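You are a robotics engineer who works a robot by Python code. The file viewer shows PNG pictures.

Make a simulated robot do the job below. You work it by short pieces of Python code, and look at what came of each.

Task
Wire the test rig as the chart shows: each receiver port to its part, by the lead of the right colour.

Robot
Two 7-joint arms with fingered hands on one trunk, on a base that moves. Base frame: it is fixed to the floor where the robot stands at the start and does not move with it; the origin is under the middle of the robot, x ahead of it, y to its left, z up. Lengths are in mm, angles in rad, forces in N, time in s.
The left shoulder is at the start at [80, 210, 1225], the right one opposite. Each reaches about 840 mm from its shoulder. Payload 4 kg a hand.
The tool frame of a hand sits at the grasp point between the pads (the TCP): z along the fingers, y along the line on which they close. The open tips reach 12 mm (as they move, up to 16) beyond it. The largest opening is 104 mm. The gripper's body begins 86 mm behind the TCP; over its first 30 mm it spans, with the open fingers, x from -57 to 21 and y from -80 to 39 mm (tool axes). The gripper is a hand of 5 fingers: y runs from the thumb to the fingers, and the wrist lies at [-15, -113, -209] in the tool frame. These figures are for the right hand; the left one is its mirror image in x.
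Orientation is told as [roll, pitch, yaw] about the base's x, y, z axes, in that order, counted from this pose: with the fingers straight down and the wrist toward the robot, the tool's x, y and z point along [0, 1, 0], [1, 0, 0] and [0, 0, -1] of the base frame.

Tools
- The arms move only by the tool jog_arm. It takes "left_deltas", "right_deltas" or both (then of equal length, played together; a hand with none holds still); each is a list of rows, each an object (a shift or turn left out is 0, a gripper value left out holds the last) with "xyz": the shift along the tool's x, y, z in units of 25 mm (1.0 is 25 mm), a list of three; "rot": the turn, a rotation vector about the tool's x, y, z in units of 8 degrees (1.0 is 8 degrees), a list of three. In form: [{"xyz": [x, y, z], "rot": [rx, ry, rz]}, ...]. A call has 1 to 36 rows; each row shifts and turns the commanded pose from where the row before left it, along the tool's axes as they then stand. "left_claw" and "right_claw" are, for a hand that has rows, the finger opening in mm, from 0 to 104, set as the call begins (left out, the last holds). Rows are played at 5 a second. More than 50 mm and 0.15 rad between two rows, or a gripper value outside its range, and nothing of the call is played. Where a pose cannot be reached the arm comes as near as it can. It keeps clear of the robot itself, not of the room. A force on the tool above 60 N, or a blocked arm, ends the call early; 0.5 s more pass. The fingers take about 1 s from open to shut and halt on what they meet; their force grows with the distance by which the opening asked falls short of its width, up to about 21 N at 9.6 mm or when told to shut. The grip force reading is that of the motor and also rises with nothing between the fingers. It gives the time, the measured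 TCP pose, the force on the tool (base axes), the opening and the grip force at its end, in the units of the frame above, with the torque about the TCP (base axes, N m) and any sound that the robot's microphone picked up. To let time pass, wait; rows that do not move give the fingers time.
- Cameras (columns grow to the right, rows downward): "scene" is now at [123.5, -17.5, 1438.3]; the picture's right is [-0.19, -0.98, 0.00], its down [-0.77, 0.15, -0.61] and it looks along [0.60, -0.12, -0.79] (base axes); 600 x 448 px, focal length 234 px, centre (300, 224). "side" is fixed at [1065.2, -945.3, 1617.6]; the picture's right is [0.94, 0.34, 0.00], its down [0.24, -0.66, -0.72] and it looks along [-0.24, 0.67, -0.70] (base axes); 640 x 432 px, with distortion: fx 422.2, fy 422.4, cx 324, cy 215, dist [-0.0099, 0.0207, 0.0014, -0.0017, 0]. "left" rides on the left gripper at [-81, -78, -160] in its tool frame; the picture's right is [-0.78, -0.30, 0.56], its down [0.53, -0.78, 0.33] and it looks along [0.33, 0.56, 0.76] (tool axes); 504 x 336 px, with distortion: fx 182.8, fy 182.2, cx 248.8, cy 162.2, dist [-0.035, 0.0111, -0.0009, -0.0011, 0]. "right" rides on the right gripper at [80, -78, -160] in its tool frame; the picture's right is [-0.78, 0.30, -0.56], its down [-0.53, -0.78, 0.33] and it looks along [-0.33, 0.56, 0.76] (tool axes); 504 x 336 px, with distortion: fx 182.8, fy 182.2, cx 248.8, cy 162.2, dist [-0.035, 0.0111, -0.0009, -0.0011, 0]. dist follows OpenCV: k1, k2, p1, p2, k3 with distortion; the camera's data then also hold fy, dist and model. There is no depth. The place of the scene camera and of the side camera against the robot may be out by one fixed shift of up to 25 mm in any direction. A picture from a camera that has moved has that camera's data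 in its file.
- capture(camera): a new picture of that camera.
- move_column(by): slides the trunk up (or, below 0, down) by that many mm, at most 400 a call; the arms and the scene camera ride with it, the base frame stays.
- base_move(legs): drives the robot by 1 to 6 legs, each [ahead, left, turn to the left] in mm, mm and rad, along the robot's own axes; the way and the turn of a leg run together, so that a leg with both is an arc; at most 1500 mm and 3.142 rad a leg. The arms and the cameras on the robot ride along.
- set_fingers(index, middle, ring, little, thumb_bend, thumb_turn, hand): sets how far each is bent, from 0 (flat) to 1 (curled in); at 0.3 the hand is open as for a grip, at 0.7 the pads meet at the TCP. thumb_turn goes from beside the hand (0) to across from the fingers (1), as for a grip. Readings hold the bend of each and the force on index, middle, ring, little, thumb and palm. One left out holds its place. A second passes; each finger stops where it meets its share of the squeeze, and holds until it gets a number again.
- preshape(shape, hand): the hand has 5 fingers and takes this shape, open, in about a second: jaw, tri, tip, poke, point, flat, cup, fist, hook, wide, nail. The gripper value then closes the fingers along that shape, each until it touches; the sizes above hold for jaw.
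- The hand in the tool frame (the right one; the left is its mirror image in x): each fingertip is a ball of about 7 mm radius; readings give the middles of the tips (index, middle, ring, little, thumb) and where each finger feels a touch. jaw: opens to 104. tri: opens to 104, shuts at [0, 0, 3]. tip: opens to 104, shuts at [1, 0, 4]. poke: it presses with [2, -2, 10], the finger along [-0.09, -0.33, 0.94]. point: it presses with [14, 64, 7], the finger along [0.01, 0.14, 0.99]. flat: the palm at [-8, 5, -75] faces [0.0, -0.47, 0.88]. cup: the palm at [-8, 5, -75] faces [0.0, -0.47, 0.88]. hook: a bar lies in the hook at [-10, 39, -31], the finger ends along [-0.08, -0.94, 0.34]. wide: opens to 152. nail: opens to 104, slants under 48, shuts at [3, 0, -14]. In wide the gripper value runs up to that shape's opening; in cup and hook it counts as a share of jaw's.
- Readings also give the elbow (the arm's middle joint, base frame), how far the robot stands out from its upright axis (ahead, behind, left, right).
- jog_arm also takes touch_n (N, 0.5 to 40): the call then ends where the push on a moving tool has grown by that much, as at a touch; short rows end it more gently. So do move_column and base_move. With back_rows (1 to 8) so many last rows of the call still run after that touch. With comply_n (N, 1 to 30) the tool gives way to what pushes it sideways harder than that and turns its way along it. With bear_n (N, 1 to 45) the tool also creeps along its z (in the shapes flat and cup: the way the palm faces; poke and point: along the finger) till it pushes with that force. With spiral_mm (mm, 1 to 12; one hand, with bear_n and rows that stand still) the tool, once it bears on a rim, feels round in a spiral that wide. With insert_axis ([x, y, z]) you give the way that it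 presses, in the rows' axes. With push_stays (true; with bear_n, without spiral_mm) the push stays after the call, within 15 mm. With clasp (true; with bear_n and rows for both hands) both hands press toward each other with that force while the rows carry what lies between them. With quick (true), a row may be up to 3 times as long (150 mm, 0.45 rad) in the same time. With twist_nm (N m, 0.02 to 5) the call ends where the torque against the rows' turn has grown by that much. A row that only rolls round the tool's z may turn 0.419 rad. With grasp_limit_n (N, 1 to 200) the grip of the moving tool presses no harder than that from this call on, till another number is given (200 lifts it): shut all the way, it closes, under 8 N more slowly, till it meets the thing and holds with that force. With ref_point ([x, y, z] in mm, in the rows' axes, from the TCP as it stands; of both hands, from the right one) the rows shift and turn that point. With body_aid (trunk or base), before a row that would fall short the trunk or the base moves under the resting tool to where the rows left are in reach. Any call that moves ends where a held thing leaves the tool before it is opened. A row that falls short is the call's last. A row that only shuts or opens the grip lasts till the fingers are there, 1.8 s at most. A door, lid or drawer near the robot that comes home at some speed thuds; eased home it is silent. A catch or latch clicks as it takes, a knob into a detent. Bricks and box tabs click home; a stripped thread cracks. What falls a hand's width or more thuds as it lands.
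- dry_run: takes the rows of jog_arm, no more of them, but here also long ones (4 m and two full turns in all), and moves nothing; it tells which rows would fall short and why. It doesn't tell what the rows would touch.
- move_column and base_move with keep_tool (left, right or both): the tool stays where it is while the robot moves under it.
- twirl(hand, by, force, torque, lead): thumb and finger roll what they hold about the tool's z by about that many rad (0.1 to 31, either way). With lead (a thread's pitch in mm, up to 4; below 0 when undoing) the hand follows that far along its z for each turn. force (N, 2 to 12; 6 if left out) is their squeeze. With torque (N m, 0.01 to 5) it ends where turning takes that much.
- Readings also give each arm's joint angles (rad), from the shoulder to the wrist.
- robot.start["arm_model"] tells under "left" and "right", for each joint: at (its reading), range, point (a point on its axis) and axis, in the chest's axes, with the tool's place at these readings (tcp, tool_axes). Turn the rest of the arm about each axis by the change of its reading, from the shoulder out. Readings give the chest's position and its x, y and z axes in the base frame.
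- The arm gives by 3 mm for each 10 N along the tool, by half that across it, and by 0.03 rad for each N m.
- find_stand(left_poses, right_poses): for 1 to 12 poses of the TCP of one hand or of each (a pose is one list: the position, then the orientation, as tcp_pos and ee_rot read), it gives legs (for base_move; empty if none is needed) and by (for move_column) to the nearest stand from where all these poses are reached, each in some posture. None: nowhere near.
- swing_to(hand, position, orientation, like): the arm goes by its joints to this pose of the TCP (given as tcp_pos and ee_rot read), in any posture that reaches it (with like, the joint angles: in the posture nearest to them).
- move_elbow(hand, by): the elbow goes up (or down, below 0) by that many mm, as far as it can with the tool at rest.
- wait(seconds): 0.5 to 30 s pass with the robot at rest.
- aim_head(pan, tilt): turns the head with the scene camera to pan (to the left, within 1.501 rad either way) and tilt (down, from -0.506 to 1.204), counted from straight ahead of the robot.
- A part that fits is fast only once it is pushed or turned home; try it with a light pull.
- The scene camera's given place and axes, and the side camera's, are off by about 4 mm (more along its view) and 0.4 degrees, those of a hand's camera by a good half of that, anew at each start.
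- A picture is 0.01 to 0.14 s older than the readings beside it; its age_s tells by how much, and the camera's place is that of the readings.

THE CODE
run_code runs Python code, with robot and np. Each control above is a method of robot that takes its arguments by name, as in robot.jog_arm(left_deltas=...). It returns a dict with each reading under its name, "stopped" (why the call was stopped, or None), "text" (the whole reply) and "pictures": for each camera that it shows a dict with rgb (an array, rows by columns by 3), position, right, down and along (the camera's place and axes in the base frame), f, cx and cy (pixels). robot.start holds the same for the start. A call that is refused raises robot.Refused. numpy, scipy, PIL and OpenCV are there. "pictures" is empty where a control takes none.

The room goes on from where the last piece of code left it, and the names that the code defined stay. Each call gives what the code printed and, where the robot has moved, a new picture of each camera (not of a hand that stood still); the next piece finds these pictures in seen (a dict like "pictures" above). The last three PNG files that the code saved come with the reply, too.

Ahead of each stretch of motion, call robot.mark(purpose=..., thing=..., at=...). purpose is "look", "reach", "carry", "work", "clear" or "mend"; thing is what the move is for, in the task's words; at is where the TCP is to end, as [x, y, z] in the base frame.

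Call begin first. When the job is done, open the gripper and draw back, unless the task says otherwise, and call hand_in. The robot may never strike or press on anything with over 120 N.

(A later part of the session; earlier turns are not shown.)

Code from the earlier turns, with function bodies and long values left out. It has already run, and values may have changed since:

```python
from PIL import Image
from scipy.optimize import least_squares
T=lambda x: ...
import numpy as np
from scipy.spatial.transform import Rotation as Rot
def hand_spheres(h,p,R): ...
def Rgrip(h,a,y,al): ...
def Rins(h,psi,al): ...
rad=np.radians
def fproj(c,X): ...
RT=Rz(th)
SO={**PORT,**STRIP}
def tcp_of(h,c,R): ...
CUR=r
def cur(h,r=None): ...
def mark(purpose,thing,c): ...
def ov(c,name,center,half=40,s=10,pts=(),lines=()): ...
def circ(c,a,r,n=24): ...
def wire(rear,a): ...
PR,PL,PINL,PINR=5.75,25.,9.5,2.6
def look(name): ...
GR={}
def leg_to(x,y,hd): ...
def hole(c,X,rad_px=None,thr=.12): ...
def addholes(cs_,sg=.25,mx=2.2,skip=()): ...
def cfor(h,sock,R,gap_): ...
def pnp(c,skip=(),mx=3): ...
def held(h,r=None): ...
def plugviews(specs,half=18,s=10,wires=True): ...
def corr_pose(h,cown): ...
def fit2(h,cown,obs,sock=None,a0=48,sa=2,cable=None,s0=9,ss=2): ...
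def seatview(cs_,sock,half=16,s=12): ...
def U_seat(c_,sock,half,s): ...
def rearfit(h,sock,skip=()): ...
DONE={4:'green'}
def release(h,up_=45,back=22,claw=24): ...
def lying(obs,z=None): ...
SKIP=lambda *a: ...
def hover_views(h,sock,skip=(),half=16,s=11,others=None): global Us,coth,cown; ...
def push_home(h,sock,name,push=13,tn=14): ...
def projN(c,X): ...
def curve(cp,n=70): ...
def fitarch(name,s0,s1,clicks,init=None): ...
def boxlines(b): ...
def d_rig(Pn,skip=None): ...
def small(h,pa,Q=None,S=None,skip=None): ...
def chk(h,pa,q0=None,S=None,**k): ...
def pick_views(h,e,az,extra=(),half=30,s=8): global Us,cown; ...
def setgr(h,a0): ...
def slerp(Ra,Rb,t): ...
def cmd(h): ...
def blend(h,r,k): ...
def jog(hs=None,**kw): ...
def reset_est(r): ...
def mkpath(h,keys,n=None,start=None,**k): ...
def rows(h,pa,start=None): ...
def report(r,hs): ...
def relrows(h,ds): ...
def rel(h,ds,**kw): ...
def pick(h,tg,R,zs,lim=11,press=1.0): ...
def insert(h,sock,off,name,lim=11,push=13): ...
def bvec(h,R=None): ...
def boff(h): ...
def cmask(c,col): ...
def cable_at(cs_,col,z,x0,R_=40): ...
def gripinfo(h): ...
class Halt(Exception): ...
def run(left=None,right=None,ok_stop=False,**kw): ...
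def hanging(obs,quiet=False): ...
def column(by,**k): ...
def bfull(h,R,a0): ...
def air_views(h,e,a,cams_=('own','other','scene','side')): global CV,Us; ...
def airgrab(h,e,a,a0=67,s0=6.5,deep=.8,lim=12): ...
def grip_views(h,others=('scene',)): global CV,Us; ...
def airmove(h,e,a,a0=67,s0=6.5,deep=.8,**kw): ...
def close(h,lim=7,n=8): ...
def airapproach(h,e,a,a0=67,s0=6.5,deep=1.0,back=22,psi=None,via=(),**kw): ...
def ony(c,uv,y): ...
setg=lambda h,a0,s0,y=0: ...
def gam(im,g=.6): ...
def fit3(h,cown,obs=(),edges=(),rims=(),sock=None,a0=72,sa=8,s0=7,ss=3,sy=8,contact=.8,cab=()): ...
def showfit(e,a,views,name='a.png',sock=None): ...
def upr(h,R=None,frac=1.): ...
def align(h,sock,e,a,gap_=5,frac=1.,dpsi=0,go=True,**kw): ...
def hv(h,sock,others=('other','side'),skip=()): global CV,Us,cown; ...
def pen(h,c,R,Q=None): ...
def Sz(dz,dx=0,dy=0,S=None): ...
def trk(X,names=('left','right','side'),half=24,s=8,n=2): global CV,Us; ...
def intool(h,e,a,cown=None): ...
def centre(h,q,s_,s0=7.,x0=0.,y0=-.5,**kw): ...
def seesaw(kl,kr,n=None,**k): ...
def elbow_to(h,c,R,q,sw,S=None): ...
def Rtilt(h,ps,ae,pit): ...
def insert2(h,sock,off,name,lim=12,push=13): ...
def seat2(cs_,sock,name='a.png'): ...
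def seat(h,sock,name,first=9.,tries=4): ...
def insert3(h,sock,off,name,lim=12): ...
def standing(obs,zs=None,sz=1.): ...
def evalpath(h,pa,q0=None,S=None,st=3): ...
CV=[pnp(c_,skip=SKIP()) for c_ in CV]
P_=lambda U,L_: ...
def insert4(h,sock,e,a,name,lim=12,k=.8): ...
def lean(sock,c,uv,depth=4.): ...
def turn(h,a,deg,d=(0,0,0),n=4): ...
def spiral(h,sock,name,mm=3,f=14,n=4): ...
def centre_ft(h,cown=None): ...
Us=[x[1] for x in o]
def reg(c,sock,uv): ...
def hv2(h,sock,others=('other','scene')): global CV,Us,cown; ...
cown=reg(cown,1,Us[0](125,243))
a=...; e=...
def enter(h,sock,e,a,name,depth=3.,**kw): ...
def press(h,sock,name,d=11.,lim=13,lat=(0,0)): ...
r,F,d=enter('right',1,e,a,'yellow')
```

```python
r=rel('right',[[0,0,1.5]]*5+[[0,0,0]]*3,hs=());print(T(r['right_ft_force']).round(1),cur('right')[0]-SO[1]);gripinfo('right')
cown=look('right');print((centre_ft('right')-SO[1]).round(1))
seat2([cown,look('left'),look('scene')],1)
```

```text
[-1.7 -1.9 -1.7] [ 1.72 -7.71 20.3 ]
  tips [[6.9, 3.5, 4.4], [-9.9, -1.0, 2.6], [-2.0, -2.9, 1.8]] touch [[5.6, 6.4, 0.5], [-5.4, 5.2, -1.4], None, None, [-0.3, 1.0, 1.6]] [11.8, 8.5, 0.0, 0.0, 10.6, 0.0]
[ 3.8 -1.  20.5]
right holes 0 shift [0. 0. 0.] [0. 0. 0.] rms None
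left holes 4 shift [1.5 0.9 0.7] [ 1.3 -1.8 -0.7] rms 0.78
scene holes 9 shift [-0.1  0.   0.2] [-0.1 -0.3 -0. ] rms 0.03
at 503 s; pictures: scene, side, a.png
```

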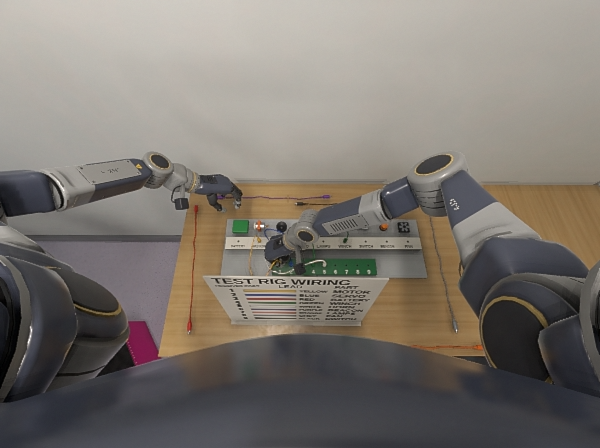

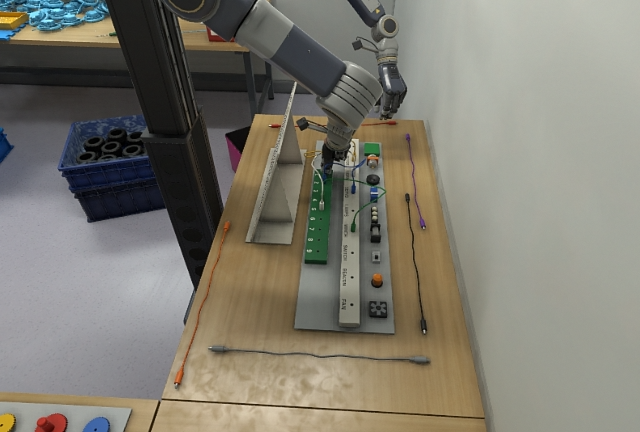

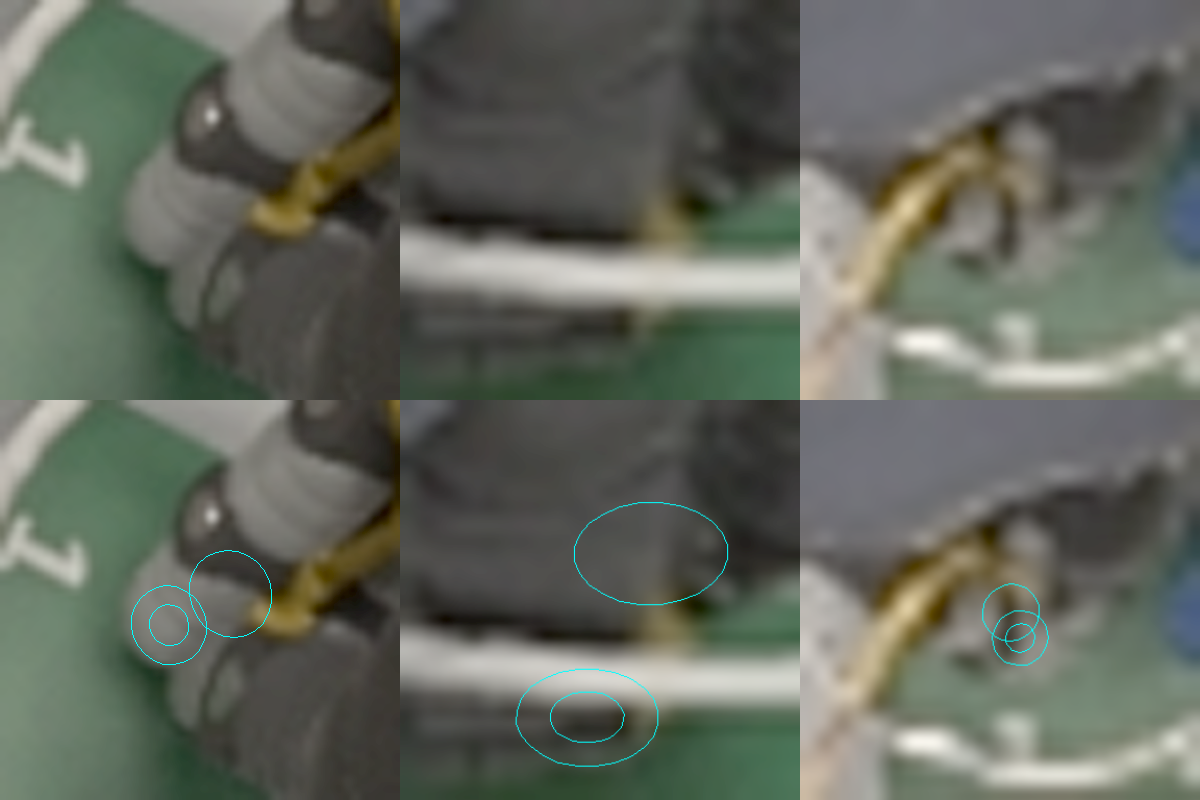

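```python
mark('mend','yellow lead at port 1',SO[1]+[0,0,24])
r=jog(right_deltas=relrows('right',[[0,0,-1]]*2+[[0,0,0]]*3),right_claw=26,hs=())
cr,Rr=cmd('right');RG=Rins('right',rad(96),rad(82));tg=SO[1]+[0,-1.5,24.5]
pa=mkpath('right',[(tg,RG)],v=4,w=.06);Q=chk('right',pa);r=run(right=pa)
seat2([look('right'),look('left'),look('scene')],1)
```

```text
right n 6 armcl 64 handcl 3 jm 0.35 err 0.0 sw [120, 112] qend [ 0.26  0.82 -2.12  1.18  1.7  -0.42 -0.91]
  rig 9@0 table 45 {'blue': '-4@5', 'white': '-3@5'}
right c [ 705.8 -217.3  847.1] sw 112 jm 0.44 armcl 76 F [0.8 0.1 0.1] w 25.2 ff [0.0, 0.1]
  err {'right': [0.4, -1.0, -0.3]}
right holes 0 shift [0. 0. 0.] [0. 0. 0.] rms None
left holes 4 shift [ 0.3  1.1 -0.8] [-0.6  2.4 -1.2] rms 0.51
scene holes 9 shift [-0. -0. -0.] [-0.2 -0.2 -0. ] rms 0.03
at 506 s; pictures: scene, right, side, a.png
```

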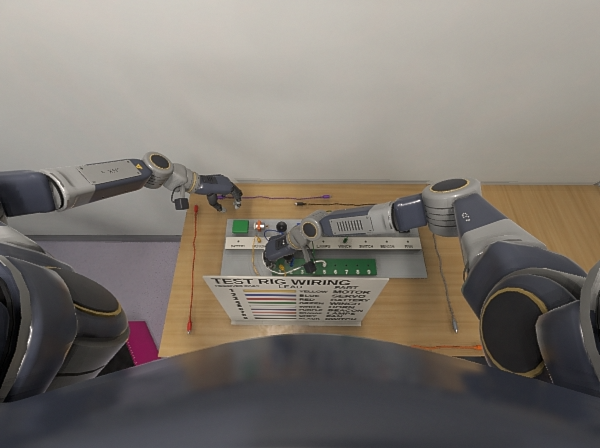

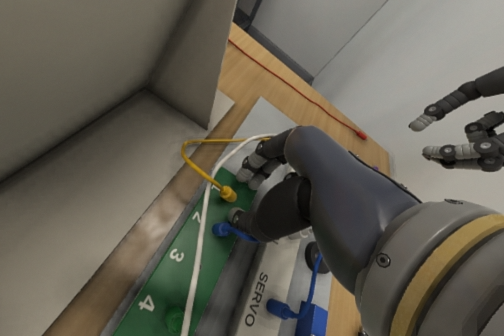

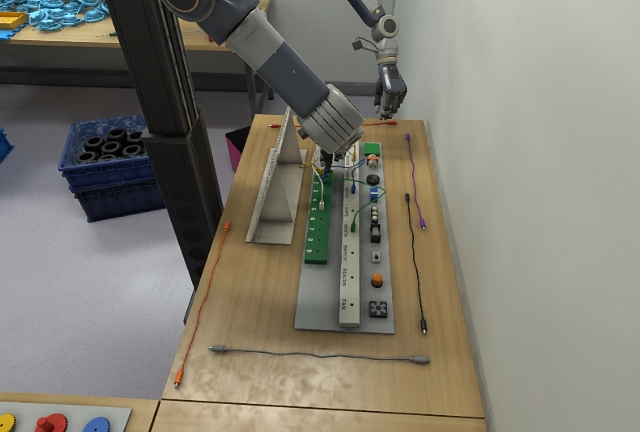

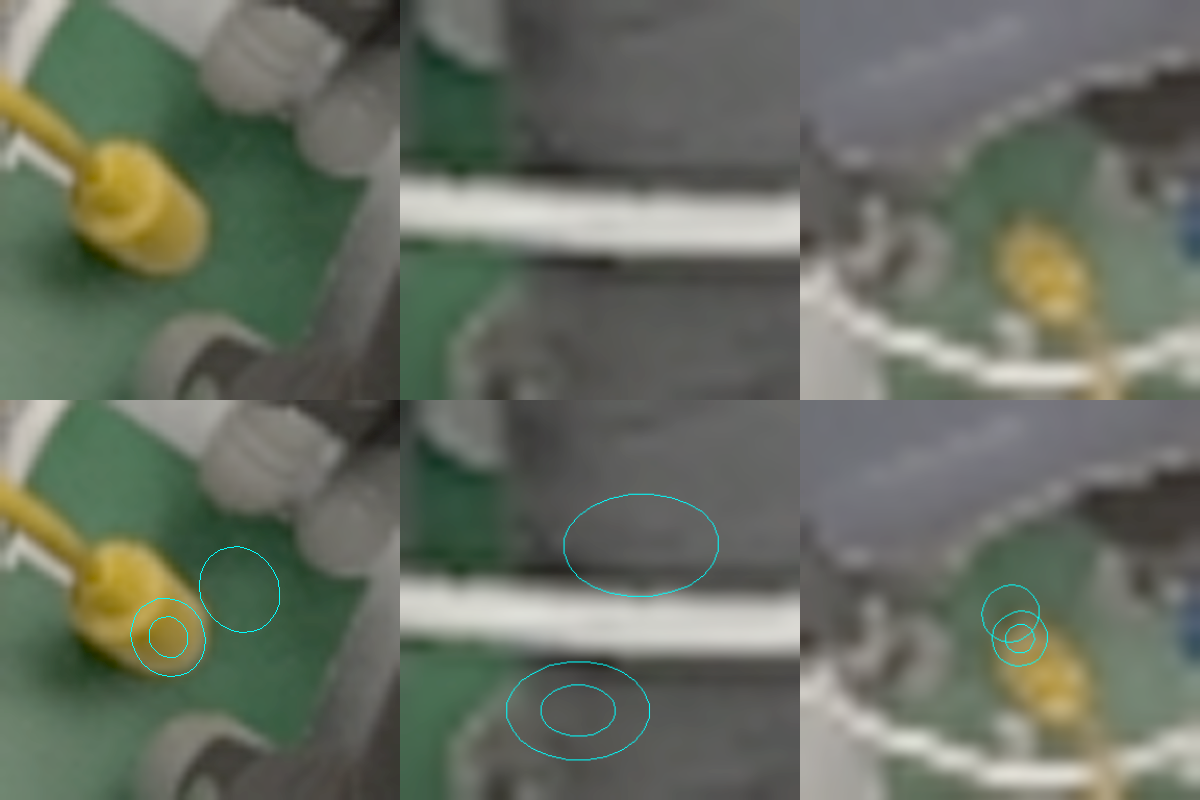

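```python
cown=look('right');sc=pnp(look('scene'),skip=SKIP(1));Ua=ov(cown,None,SO[1]+[0,0,15],25,8)[1];Ub=ov(sc,None,SO[1]+[0,0,15],12,16)[1];Ub2=lambda x,y:Ub(x*384/400,y*384/400)
e,a=hanging([(cown,Ua(120,190),Ua(166,235),.4),(sc,Ub2(255,289),Ub2(232,252),.5)]);print('tip-hole',(e+a*34.5-SO[1]).round(1))
def leanfit(sock,obs,d0=2.):
    def un(x):
        a=np.array([x[3],x[4],-1.]);a/=np.linalg.norm(a);return SO[sock]+x[:3]-a*(PL+PINL),a
    def res(x):
        e,a=un(x);o=[]
        for c,u0,u1,sg in obs:
            if u0 is not None: o+=list((fproj(c,RT@e)-u0)/sg)
            if u1 is not None: o+=list((fproj(c,RT@(e+a*PL))-u1)/sg)
        return np.array(o+[x[0]/1.5,x[1]/1.5,(x[2]+d0)/1.5])
    s=least_squares(res,[0,0,-d0,0,0]);e,a=un(s.x);print('tip-hole',s.x[:3].round(1),'rear-hole',(e-SO[sock]).round(1),'a',a.round(2),'res',s.fun.round(1));return e,a
e,a=leanfit(1,[(cown,Ua(120,190),Ua(166,235),.6),(sc,Ub2(255,289),Ub2(232,252),.5)])
for ps in (105,115,125):
    for a0 in (55,62,70):
        y=Rins('right',rad(ps),0)[:,1];R2=Rgrip('right',a,y,rad(a0));tg=e+a*7;Pn,rs=hand_spheres('right',tcp_of('right',tg,R2),R2)
        real=((Pn[:,0]-(597+.29*(Pn[:,2]-1015)))*.96-rs).min();pa=mkpath('right',[(tg,R2)],v=5);d,Q=evalpath('right',pa);print(ps,a0,'board',int(real),d,Pn[3].round(0))
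```

```text
scene holes 9 shift [-0.  0.  0.] [-0.2 -0.3  0.1] rms 0.03
rear [ 691.4 -224.7  849.4] a [ 0.49  0.29 -0.82] res [-0.2 -0.2 -0.3 -0.1  0.2 -1.  -0.3 -1.3  0.6  0.4]
tip-hole [ 2.8  0.1 -1.9]
tip-hole [ 1.9 -0.  -1.7] rear-hole [-14.1 -10.1  27.1] a [ 0.46  0.29 -0.84] res [-0.1 -0.2 -1.  -0.5  0.3 -1.  -0.2 -0.9  1.3 -0.   0.2]
105 55 board 43 {'j2': 0.81, 'jm': 0.45, 'q6': 0.43, 'arm': 54, 'body': 107, 'hcl': 7, 'err': 0.0, 'dq': 0.2} [ 661. -346. 1003.]
105 62 board 27 {'j2': 0.81, 'jm': 0.44, 'q6': 0.41, 'arm': 40, 'body': 112, 'hcl': -9, 'err': 0.0, 'dq': 0.21} [ 641. -351.  993.]
105 70 board 11 {'j2': 0.82, 'jm': 0.33, 'q6': 0.28, 'arm': 24, 'body': 113, 'hcl': -30, 'err': 0.0, 'dq': 0.18} [ 620. -357.  979.]
115 55 board 48 {'j2': 0.81, 'jm': 0.45, 'q6': 0.43, 'arm': 74, 'body': 106, 'hcl': 7, 'err': 0.0, 'dq': 0.14} [ 668. -338. 1010.]
115 62 board 34 {'j2': 0.81, 'jm': 0.45, 'q6': 0.42, 'arm': 61, 'body': 112, 'hcl': 0, 'err': 0.0, 'dq': 0.14} [ 650. -347. 1000.]
115 70 board 19 {'j2': 0.82, 'jm': 0.33, 'q6': 0.29, 'arm': 38, 'body': 113, 'hcl': -20, 'err': 0.0, 'dq': 0.11} [ 631. -356.  985.]
125 55 board 53 {'j2': 0.82, 'jm': 0.45, 'q6': 0.43, 'arm': 78, 'body': 104, 'hcl': 8, 'err': 0.0, 'dq': 0.11} [ 675. -330. 1017.]
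125 62 board 40 {'j2': 0.82, 'jm': 0.45, 'q6': 0.42, 'arm': 67, 'body': 111, 'hcl': 5, 'err': 0.0, 'dq': 0.1} [ 658. -341. 1006.]
125 70 board 27 {'j2': 0.83, 'jm': 0.33, 'q6': 0.33, 'arm': 40, 'body': 113, 'hcl': -9, 'err': 0.0, 'dq': 0.09} [ 641. -353.  991.]
at 506 s; pictures: none, as the robot has not moved
```

```python
y=Rins('right',rad(118),0)[:,1];R2=Rgrip('right',a,y,rad(62));tg=e+a*6.5-R2[:,1]*.5
ft=tcp_of('right',tg,R2)+np.array(CUR['right_fingertips'])[[0,1,4]]@R2.T;print((ft-SO[2]).round(0))
pa=mkpath('right',[(tg,R2)],v=4,w=.06);Q=chk('right',pa);r=run(right=pa,touch_n=4)
air_views('right',e,a,('own','scene','other'))
```

```text
[[-28.  43.  21.]
 [-12.  52.  22.]
 [  2.  11.  21.]]
right n 10 armcl 65 handcl 1 jm 0.45 err 0.0 sw [111, 110, 108, 108] qend [ 0.33  0.78 -2.12  1.21  1.7  -0.49 -1.42]
  rig 5@9 table 50 {'blue': '-5@7', 'white': '-9@7'}
right c [ 695.8 -222.5  843.7] sw 108 jm 0.44 armcl 64 F [0.7 2.1 2.6] w 25.6 ff [0.0, 1.6]
  err {'right': [1.3, 0.9, -0.9]}
at 509 s; pictures: scene, right, side, a.png
```

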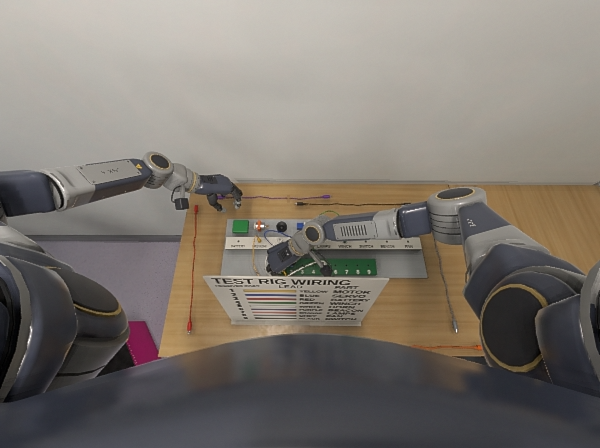

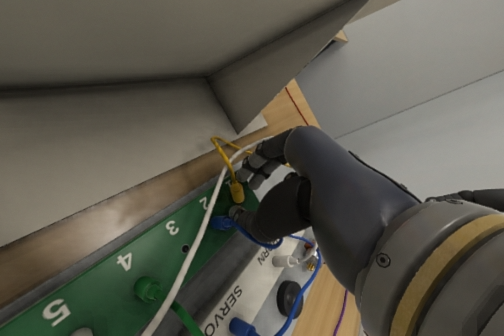

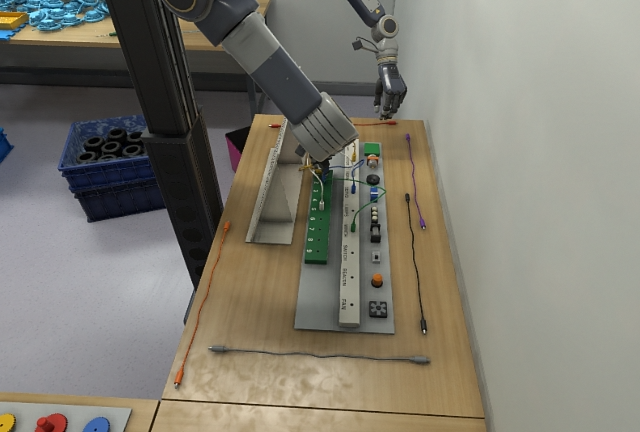

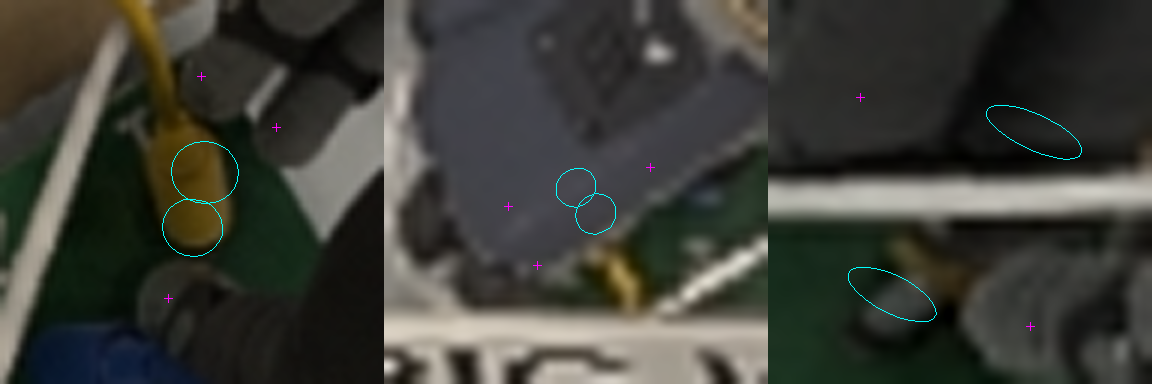

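```python
cown=CV[0];cL=pnp(look('left'),skip=SKIP(1));o=[ov(cown,None,e+a*12,24,10),ov(cL,None,SO[1]+[-5,0,8],16,15)];Us=[x[1] for x in o]
Image.fromarray(gam(np.hstack([x[0] for x in o]),.6)).save('a.png');cp=pnp(cown,skip=SKIP(1))
```

```text
left holes 3 shift [ 0.8  1.1 -0.4] [-0.1  0.5 -0.8] rms 0.04
right holes 0 shift [0. 0. 0.] [0. 0. 0.] rms None
at 509 s; pictures: a.png
```

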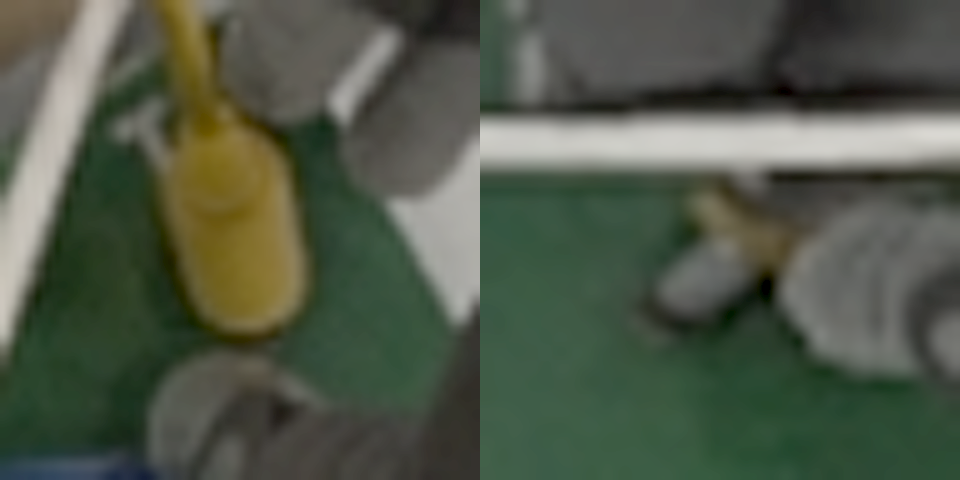

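```python
e,a=leanfit(1,[(cown,Us[0](222,178),Us[0](250,283),.7),(cL,None,Us[1](268,232),.5)],d0=1.5)
q,s_=intool('right',e,a)
```

```text
tip-hole [0.  0.8 1.2] rear-hole [-18.8 -12.3  27. ] a [ 0.54  0.38 -0.75] res [ 0.3 -0.  -1.5 -1.1 -1.2  0.2  0.   0.5  1.8]
  axis at fingertip level: xy [5. 1.] s 8.8 alpha 54 ay 2
at 509 s; pictures: none, as the robot has not moved
```

```python
a_=rad(54);at=np.array([-np.cos(a_),0,np.sin(a_)]);GR['right']=(-at*7,at)
r=centre('right',q,s_,hs=(),x0=0.,y0=.5,s0=7.5);print(T(r['right_ft_force']).round(1))
cown=look('right');im,U_=ov(cown,'b.png',cur('right')[0],24,10)
r=close('right',7)
cown=look('right');cL=pnp(look('left'),skip=SKIP(1));o=[ov(cown,None,cur('right')[0],24,10),ov(cL,None,SO[1]+[-5,0,8],16,15)];Us=[x[1] for x in o]
Image.fromarray(gam(np.hstack([x[0] for x in o]),.6)).save('a.png')
```

```text
[2.  4.  1.9]
right c [ 690.  -224.6  844.2] sw 109 jm 0.42 armcl 60 F [ 0.2 -0.1 -0.6] w 3.0 ff [2.3, 3.1]
  tips [[8.8, 11.5, 3.9], [-9.7, 1.9, 3.0], [-1.5, -9.1, 2.7]] touch [[8.9, 7.0, 4.3], None, None, None, [0.7, -4.3, 4.0]] [2.3, 0.1, 0.1, 0.1, 3.1, 0.0]
left holes 5 shift [1.8 1.4 0.7] [ 2.1 -1.2  5.4] rms 0.81
at 512 s; pictures: scene, right, side, b.png, a.png
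```

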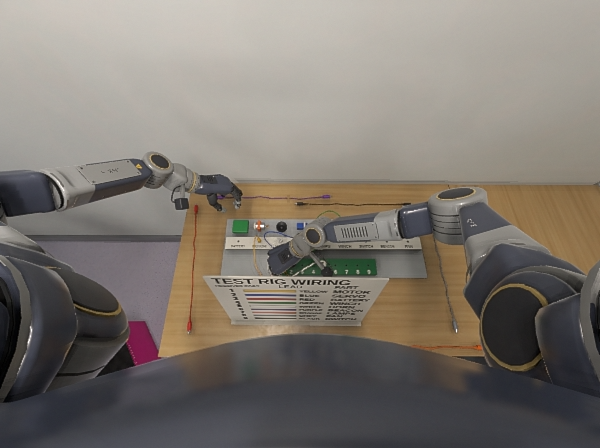

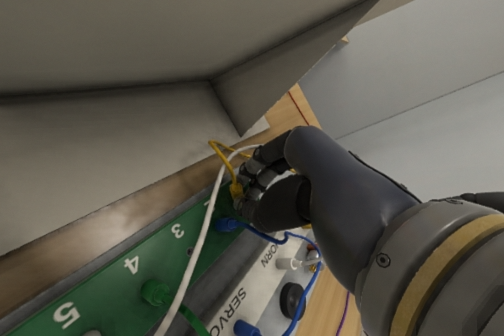

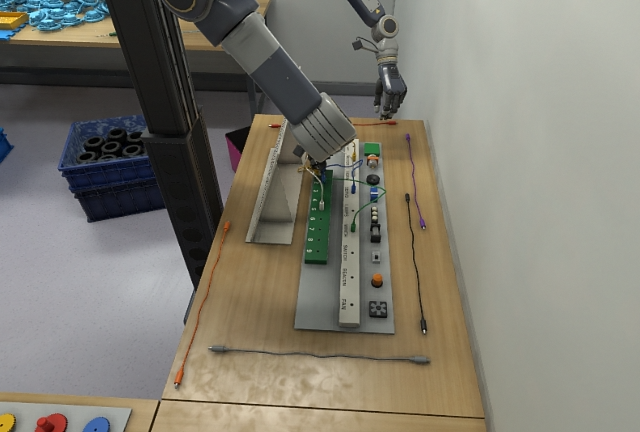

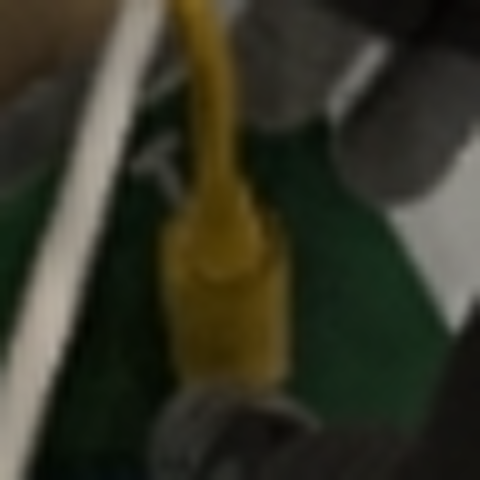

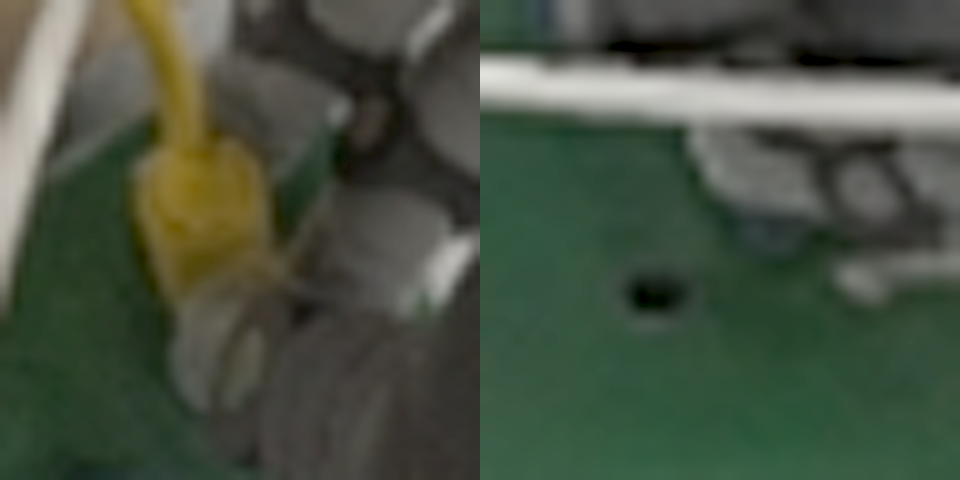

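```python
sd=look('side');sc=look('scene');X=[670,-200,850]
Image.fromarray(np.hstack([gam(ov(c_,None,X,hf,s_)[0],.7) for c_,hf,s_ in ((cown,48,6),(cL,72,4))])).save('a.png')
Image.fromarray(np.hstack([gam(ov(c_,None,X,hf,s_)[0],.7) for c_,hf,s_ in ((sd,36,8),(sc,36,8))])).save('b.png')
e,a=fit3('right',cown,obs=[(cown,Us[0](203,192),0,.5)],edges=[(cown,Us[0](150,265),.4),(cown,Us[0](274,240),.4)],cab=[(cown,Us[0](185,125),.5)],a0=50,sa=6,s0=7.5,ss=2,sy=5);print(e.round(0),(e+a*34.5).round(0))
```

```text
right alpha 47.9 ay -5.8 s 7.2 rear(tool) [8.4 1.2 1.1] a [ 0.68  0.29 -0.68] tip-hole  sd [2.  1.6 1.2] 
  res [-0.5  0.1  2.5  2.  -0.1  1.4  0.9 -0.2 -0.3 -1.2]
[ 682. -228.  846.] [ 706. -218.  822.]
at 512 s; pictures: a.png, b.png
```

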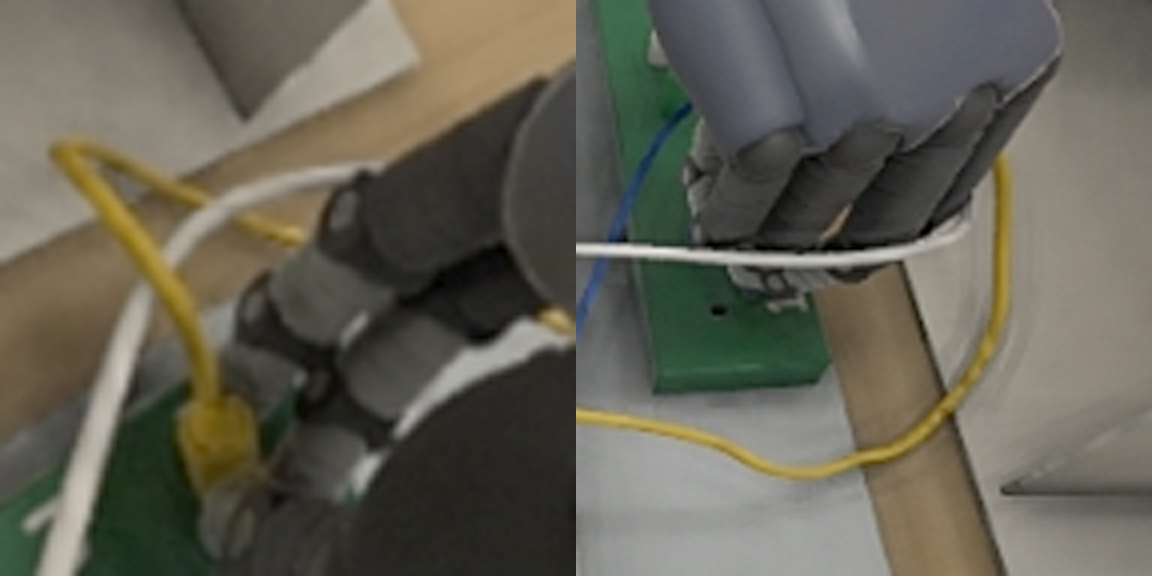

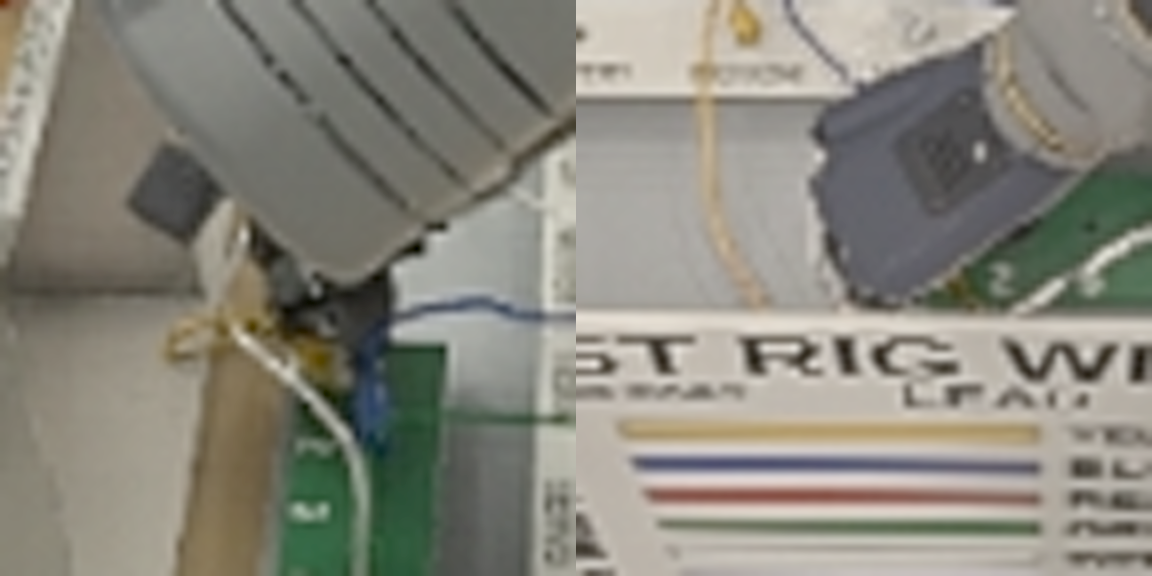

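```python
import inspect
names=[k for k,v in list(globals().items()) if callable(v) and getattr(v,'__module__',None) in (None,'__main__','builtins') or (callable(v) and hasattr(v,'__code__') and v.__code__.co_filename.startswith('<'))]
out=[]
for k in names:
    v=globals()[k]
    try:
        out.append(k+str(inspect.signature(v)))
    except Exception as e:
        pass
print('\n'.join(out))
```

```text
up(img, box=None, s=3, name='a.png')
K(c)
Rc(c)
ray(c, uv)
proj(c, X)
onz(c, uv, z)
tri(obs)
A(x, y)
B(x, y)
C(x, y)
D(x, y)
adj(c, dp, dr)
unpack(p)
res(p)
T(x)
E(x, y)
rpy2R(r)
R2rpy(R)
rod(ax, a)
Rz(a)
Ry(a)
ptool(h)
stand(x, y, hd, z)
shoulder(h, S)
fk(h, q, S)
zyz(Rm, g, sgn)
ik(h, p, R, S, sw, s1=-1, s2=1)
jmargin(q)
swivel(h, q, S)
Sfrom(r, table=True)
d_chart(Pn)
d_box(Pn, lo, hi)
d_big(Pn)
arm_spheres(f)
hand_spheres(h, p, R)
d_body(Pn, S)
Rgrip(h, a, y, al)
Rpick(h, az, al, phi=0)
Rins(h, psi, al)
scan(h, p, R, S, s1=-1, s2=1)
rng(h, p, R, S, cl=20, jm=0.08)
hcl(h, p, R)
cap(c)
G(x, y)
H(x, y)
I_(x, y)
pose(r, h)
tips(r, h)
ontool(c, uv, x)
fix(c, name, cal=None)
meta(c)
sockets(g)
fproj(c, X)
BA(verbose=True)
seg(a, b, r, n)
tcp_of(h, c, R)
best(h, c, R, S)
mir(h)
cur(h, r=None)
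W(c)
mark(purpose, thing, c)
plen(keys, v, w)
path(keys, v=32, w=0.125, n=None, ramp=2)
mkpath(h, keys, n=None, start=None, **k)
rows(h, pa, start=None)
jac(h, q, S)
simq(h, pa, q0=None, S=None)
check(h, pa, q0=None, S=None, every=3)
report(r, hs)
do(r, hs=(), tag=None)
run(left=None, right=None, ok_stop=False, **kw)
capT(name)
ov(c, name, center, half=40, s=10, pts=(), lines=())
U(x, y)
circ(c, a, r, n=24)
wire(rear, a)
azv(d)
_report(r, hs)
gap(pl_, Ql, pr, Qr, S=None)
U1(x, y)
U2(x, y)
look(name)
refix(c)
J(x, y)
Zf(x0, y0, s)
fa(x, y)
fb(x, y)
down_and_pinch(h, tg, R, z=808.4, rows_=7)
dn(R, d)
fitplug(obs, h, a0=48, sa=2, r=None, cable=None, s0=9, quiet=False)
bs(h, c, R, S)
swing(h, c, R, sw, s2=1)
leg_to(x, y, hd)
hole(c, X, rad_px=None, thr=0.12)
addholes(cs_, sg=0.25, mx=2.2, skip=())
cfor(h, sock, R, gap_)
pnp(c, skip=(), mx=3)
held(h, r=None)
plugviews(specs, half=18, s=10, wires=True)
corr_pose(h, cown)
fit2(h, cown, obs, sock=None, a0=48, sa=2, cable=None, s0=9, ss=2)
rel(h, ds, **kw)
seatview(cs_, sock, half=16, s=12)
U_seat(c_, sock, half, s)
rearfit(h, sock, skip=())
release(h, up_=45, back=22, claw=24)
lying(obs, z=None)
pick(h, tg, R, zs, lim=11, press=1.0)
SKIP(*a)
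hover_views(h, sock, skip=(), half=16, s=11, others=None)
insert(h, sock, off, name, lim=11, push=13)
push_home(h, sock, name, push=13, tn=14)
projN(c, X)
curve(cp, n=70)
fitarch(name, s0, s1, clicks, init=None)
boxlines(b)
d_rig(Pn, skip=None)
small(h, pa, Q=None, S=None, skip=None)
chk(h, pa, q0=None, S=None, **k)
fz(x, y)
pick_views(h, e, az, extra=(), half=30, s=8)
setgr(h, a0)
slerp(Ra, Rb, t)
hanging(obs, quiet=False)
airgrab(h, e, a, a0=67, s0=6.5, deep=0.8, lim=12)
cmd(h)
blend(h, r, k)
jog(hs=None, **kw)
reset_est(r)
_mk(h, keys, n=None, start=None, **k)
_rows(h, pa, start=None)
relrows(h, ds)
gripinfo(h)
bvec(h, R=None)
boff(h)
cmask(c, col)
cable_at(cs_, col, z, x0, R_=40)
_run(left=None, right=None, **kw)
column(by, **k)
bfull(h, R, a0)
air_views(h, e, a, cams_=('own', 'other', 'scene', 'side'))
grip_views(h, others=('scene',))
airmove(h, e, a, a0=67, s0=6.5, deep=0.8, **kw)
close(h, lim=7, n=8)
airapproach(h, e, a, a0=67, s0=6.5, deep=1.0, back=22, psi=None, via=(), **kw)
ony(c, uv, y)
setg(h, a0, s0, y=0)
gam(im, g=0.6)
fit3(h, cown, obs=(), edges=(), rims=(), sock=None, a0=72, sa=8, s0=7, ss=3, sy=8, contact=0.8, cab=())
showfit(e, a, views, name='a.png', sock=None)
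upr(h, R=None, frac=1.0)
align(h, sock, e, a, gap_=5, frac=1.0, dpsi=0, go=True, **kw)
hv(h, sock, others=('other', 'side'), skip=())
pen(h, c, R, Q=None)
Sz(dz, dx=0, dy=0, S=None)
trk(X, names=('left', 'right', 'side'), half=24, s=8, n=2)
intool(h, e, a, cown=None)
centre(h, q, s_, s0=7.0, x0=0.0, y0=-0.5, **kw)
seesaw(kl, kr, n=None, **k)
elbow_to(h, c, R, q, sw, S=None)
Rtilt(h, ps, ae, pit)
insert2(h, sock, off, name, lim=12, push=13)
seat2(cs_, sock, name='a.png')
seat(h, sock, name, first=9.0, tries=4)
insert3(h, sock, off, name, lim=12)
standing(obs, zs=None, sz=1.0)
evalpath(h, pa, q0=None, S=None, st=3)
P_(U, L_)
insert4(h, sock, e, a, name, lim=12, k=0.8)
lean(sock, c, uv, depth=4.0)
turn(h, a, deg, d=(0, 0, 0), n=4)
spiral(h, sock, name, mm=3, f=14, n=4)
centre_ft(h, cown=None)
reg(c, sock, uv)
hv2(h, sock, others=('other', 'scene'))
U3_(x, y)
enter(h, sock, e, a, name, depth=3.0, **kw)
press(h, sock, name, d=11.0, lim=13, lat=(0, 0))
Ua(x, y)
Ub(x, y)
Ub2(x, y)
leanfit(sock, obs, d0=2.0)
U_(x, y)
at 512 s; pictures: none, as the robot has not moved
```

```python
from PIL import Image
cs={n:look(n) for n in ('scene','side','left','right')}
print({k:type(v) for k,v in cs.items()})
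print(cs['scene'].keys())
ims=[Image.fromarray(cs[n]['rgb']) for n in ('scene','side')]
im=Image.new('RGB',(1280,896*2))
im.paste(ims[0].resize((1200,896),Image.LANCZOS),(0,0)); im.paste(ims[1].resize((1280,864),Image.LANCZOS),(0,896)); im.save('a.png')
im=Image.new('RGB',(1260,1680))
im.paste(Image.fromarray(cs['left']['rgb']).resize((1260,840),Image.LANCZOS),(0,0)); im.paste(Image.fromarray(cs['right']['rgb']).resize((1260,840),Image.LANCZOS),(0,840)); im.save('b.png')
for h in ('left','right'):
    c_,R_=cur(h); print(h,np.round(c_,1),np.round(R_,2).tolist())
print(GR)
```

```text
{'scene': <class 'dict'>, 'side': <class 'dict'>, 'left': <class 'dict'>, 'right': <class 'dict'>}
dict_keys(['position', 'right', 'down', 'along', 'f', 'cx', 'cy', 'age_s', 'rgb', 'raw', 'name'])
left [865.7 -58.1 944.6] [[0.87, 0.47, -0.18], [0.46, -0.88, -0.1], [-0.21, 0.0, -0.98]]
right [ 690.  -224.6  844.2] [[-0.87, -0.49, 0.06], [-0.48, 0.87, 0.07], [-0.09, 0.03, -1.0]]
{'left': (array([ 0.92,  2.12, -6.69]), array([ 0.11, -0.1 ,  0.99])), 'right': (array([ 7.92,  1.18, -2.39]), array([-0.67, -0.1 ,  0.74]))}
at 512 s; pictures: a.png, b.png
```

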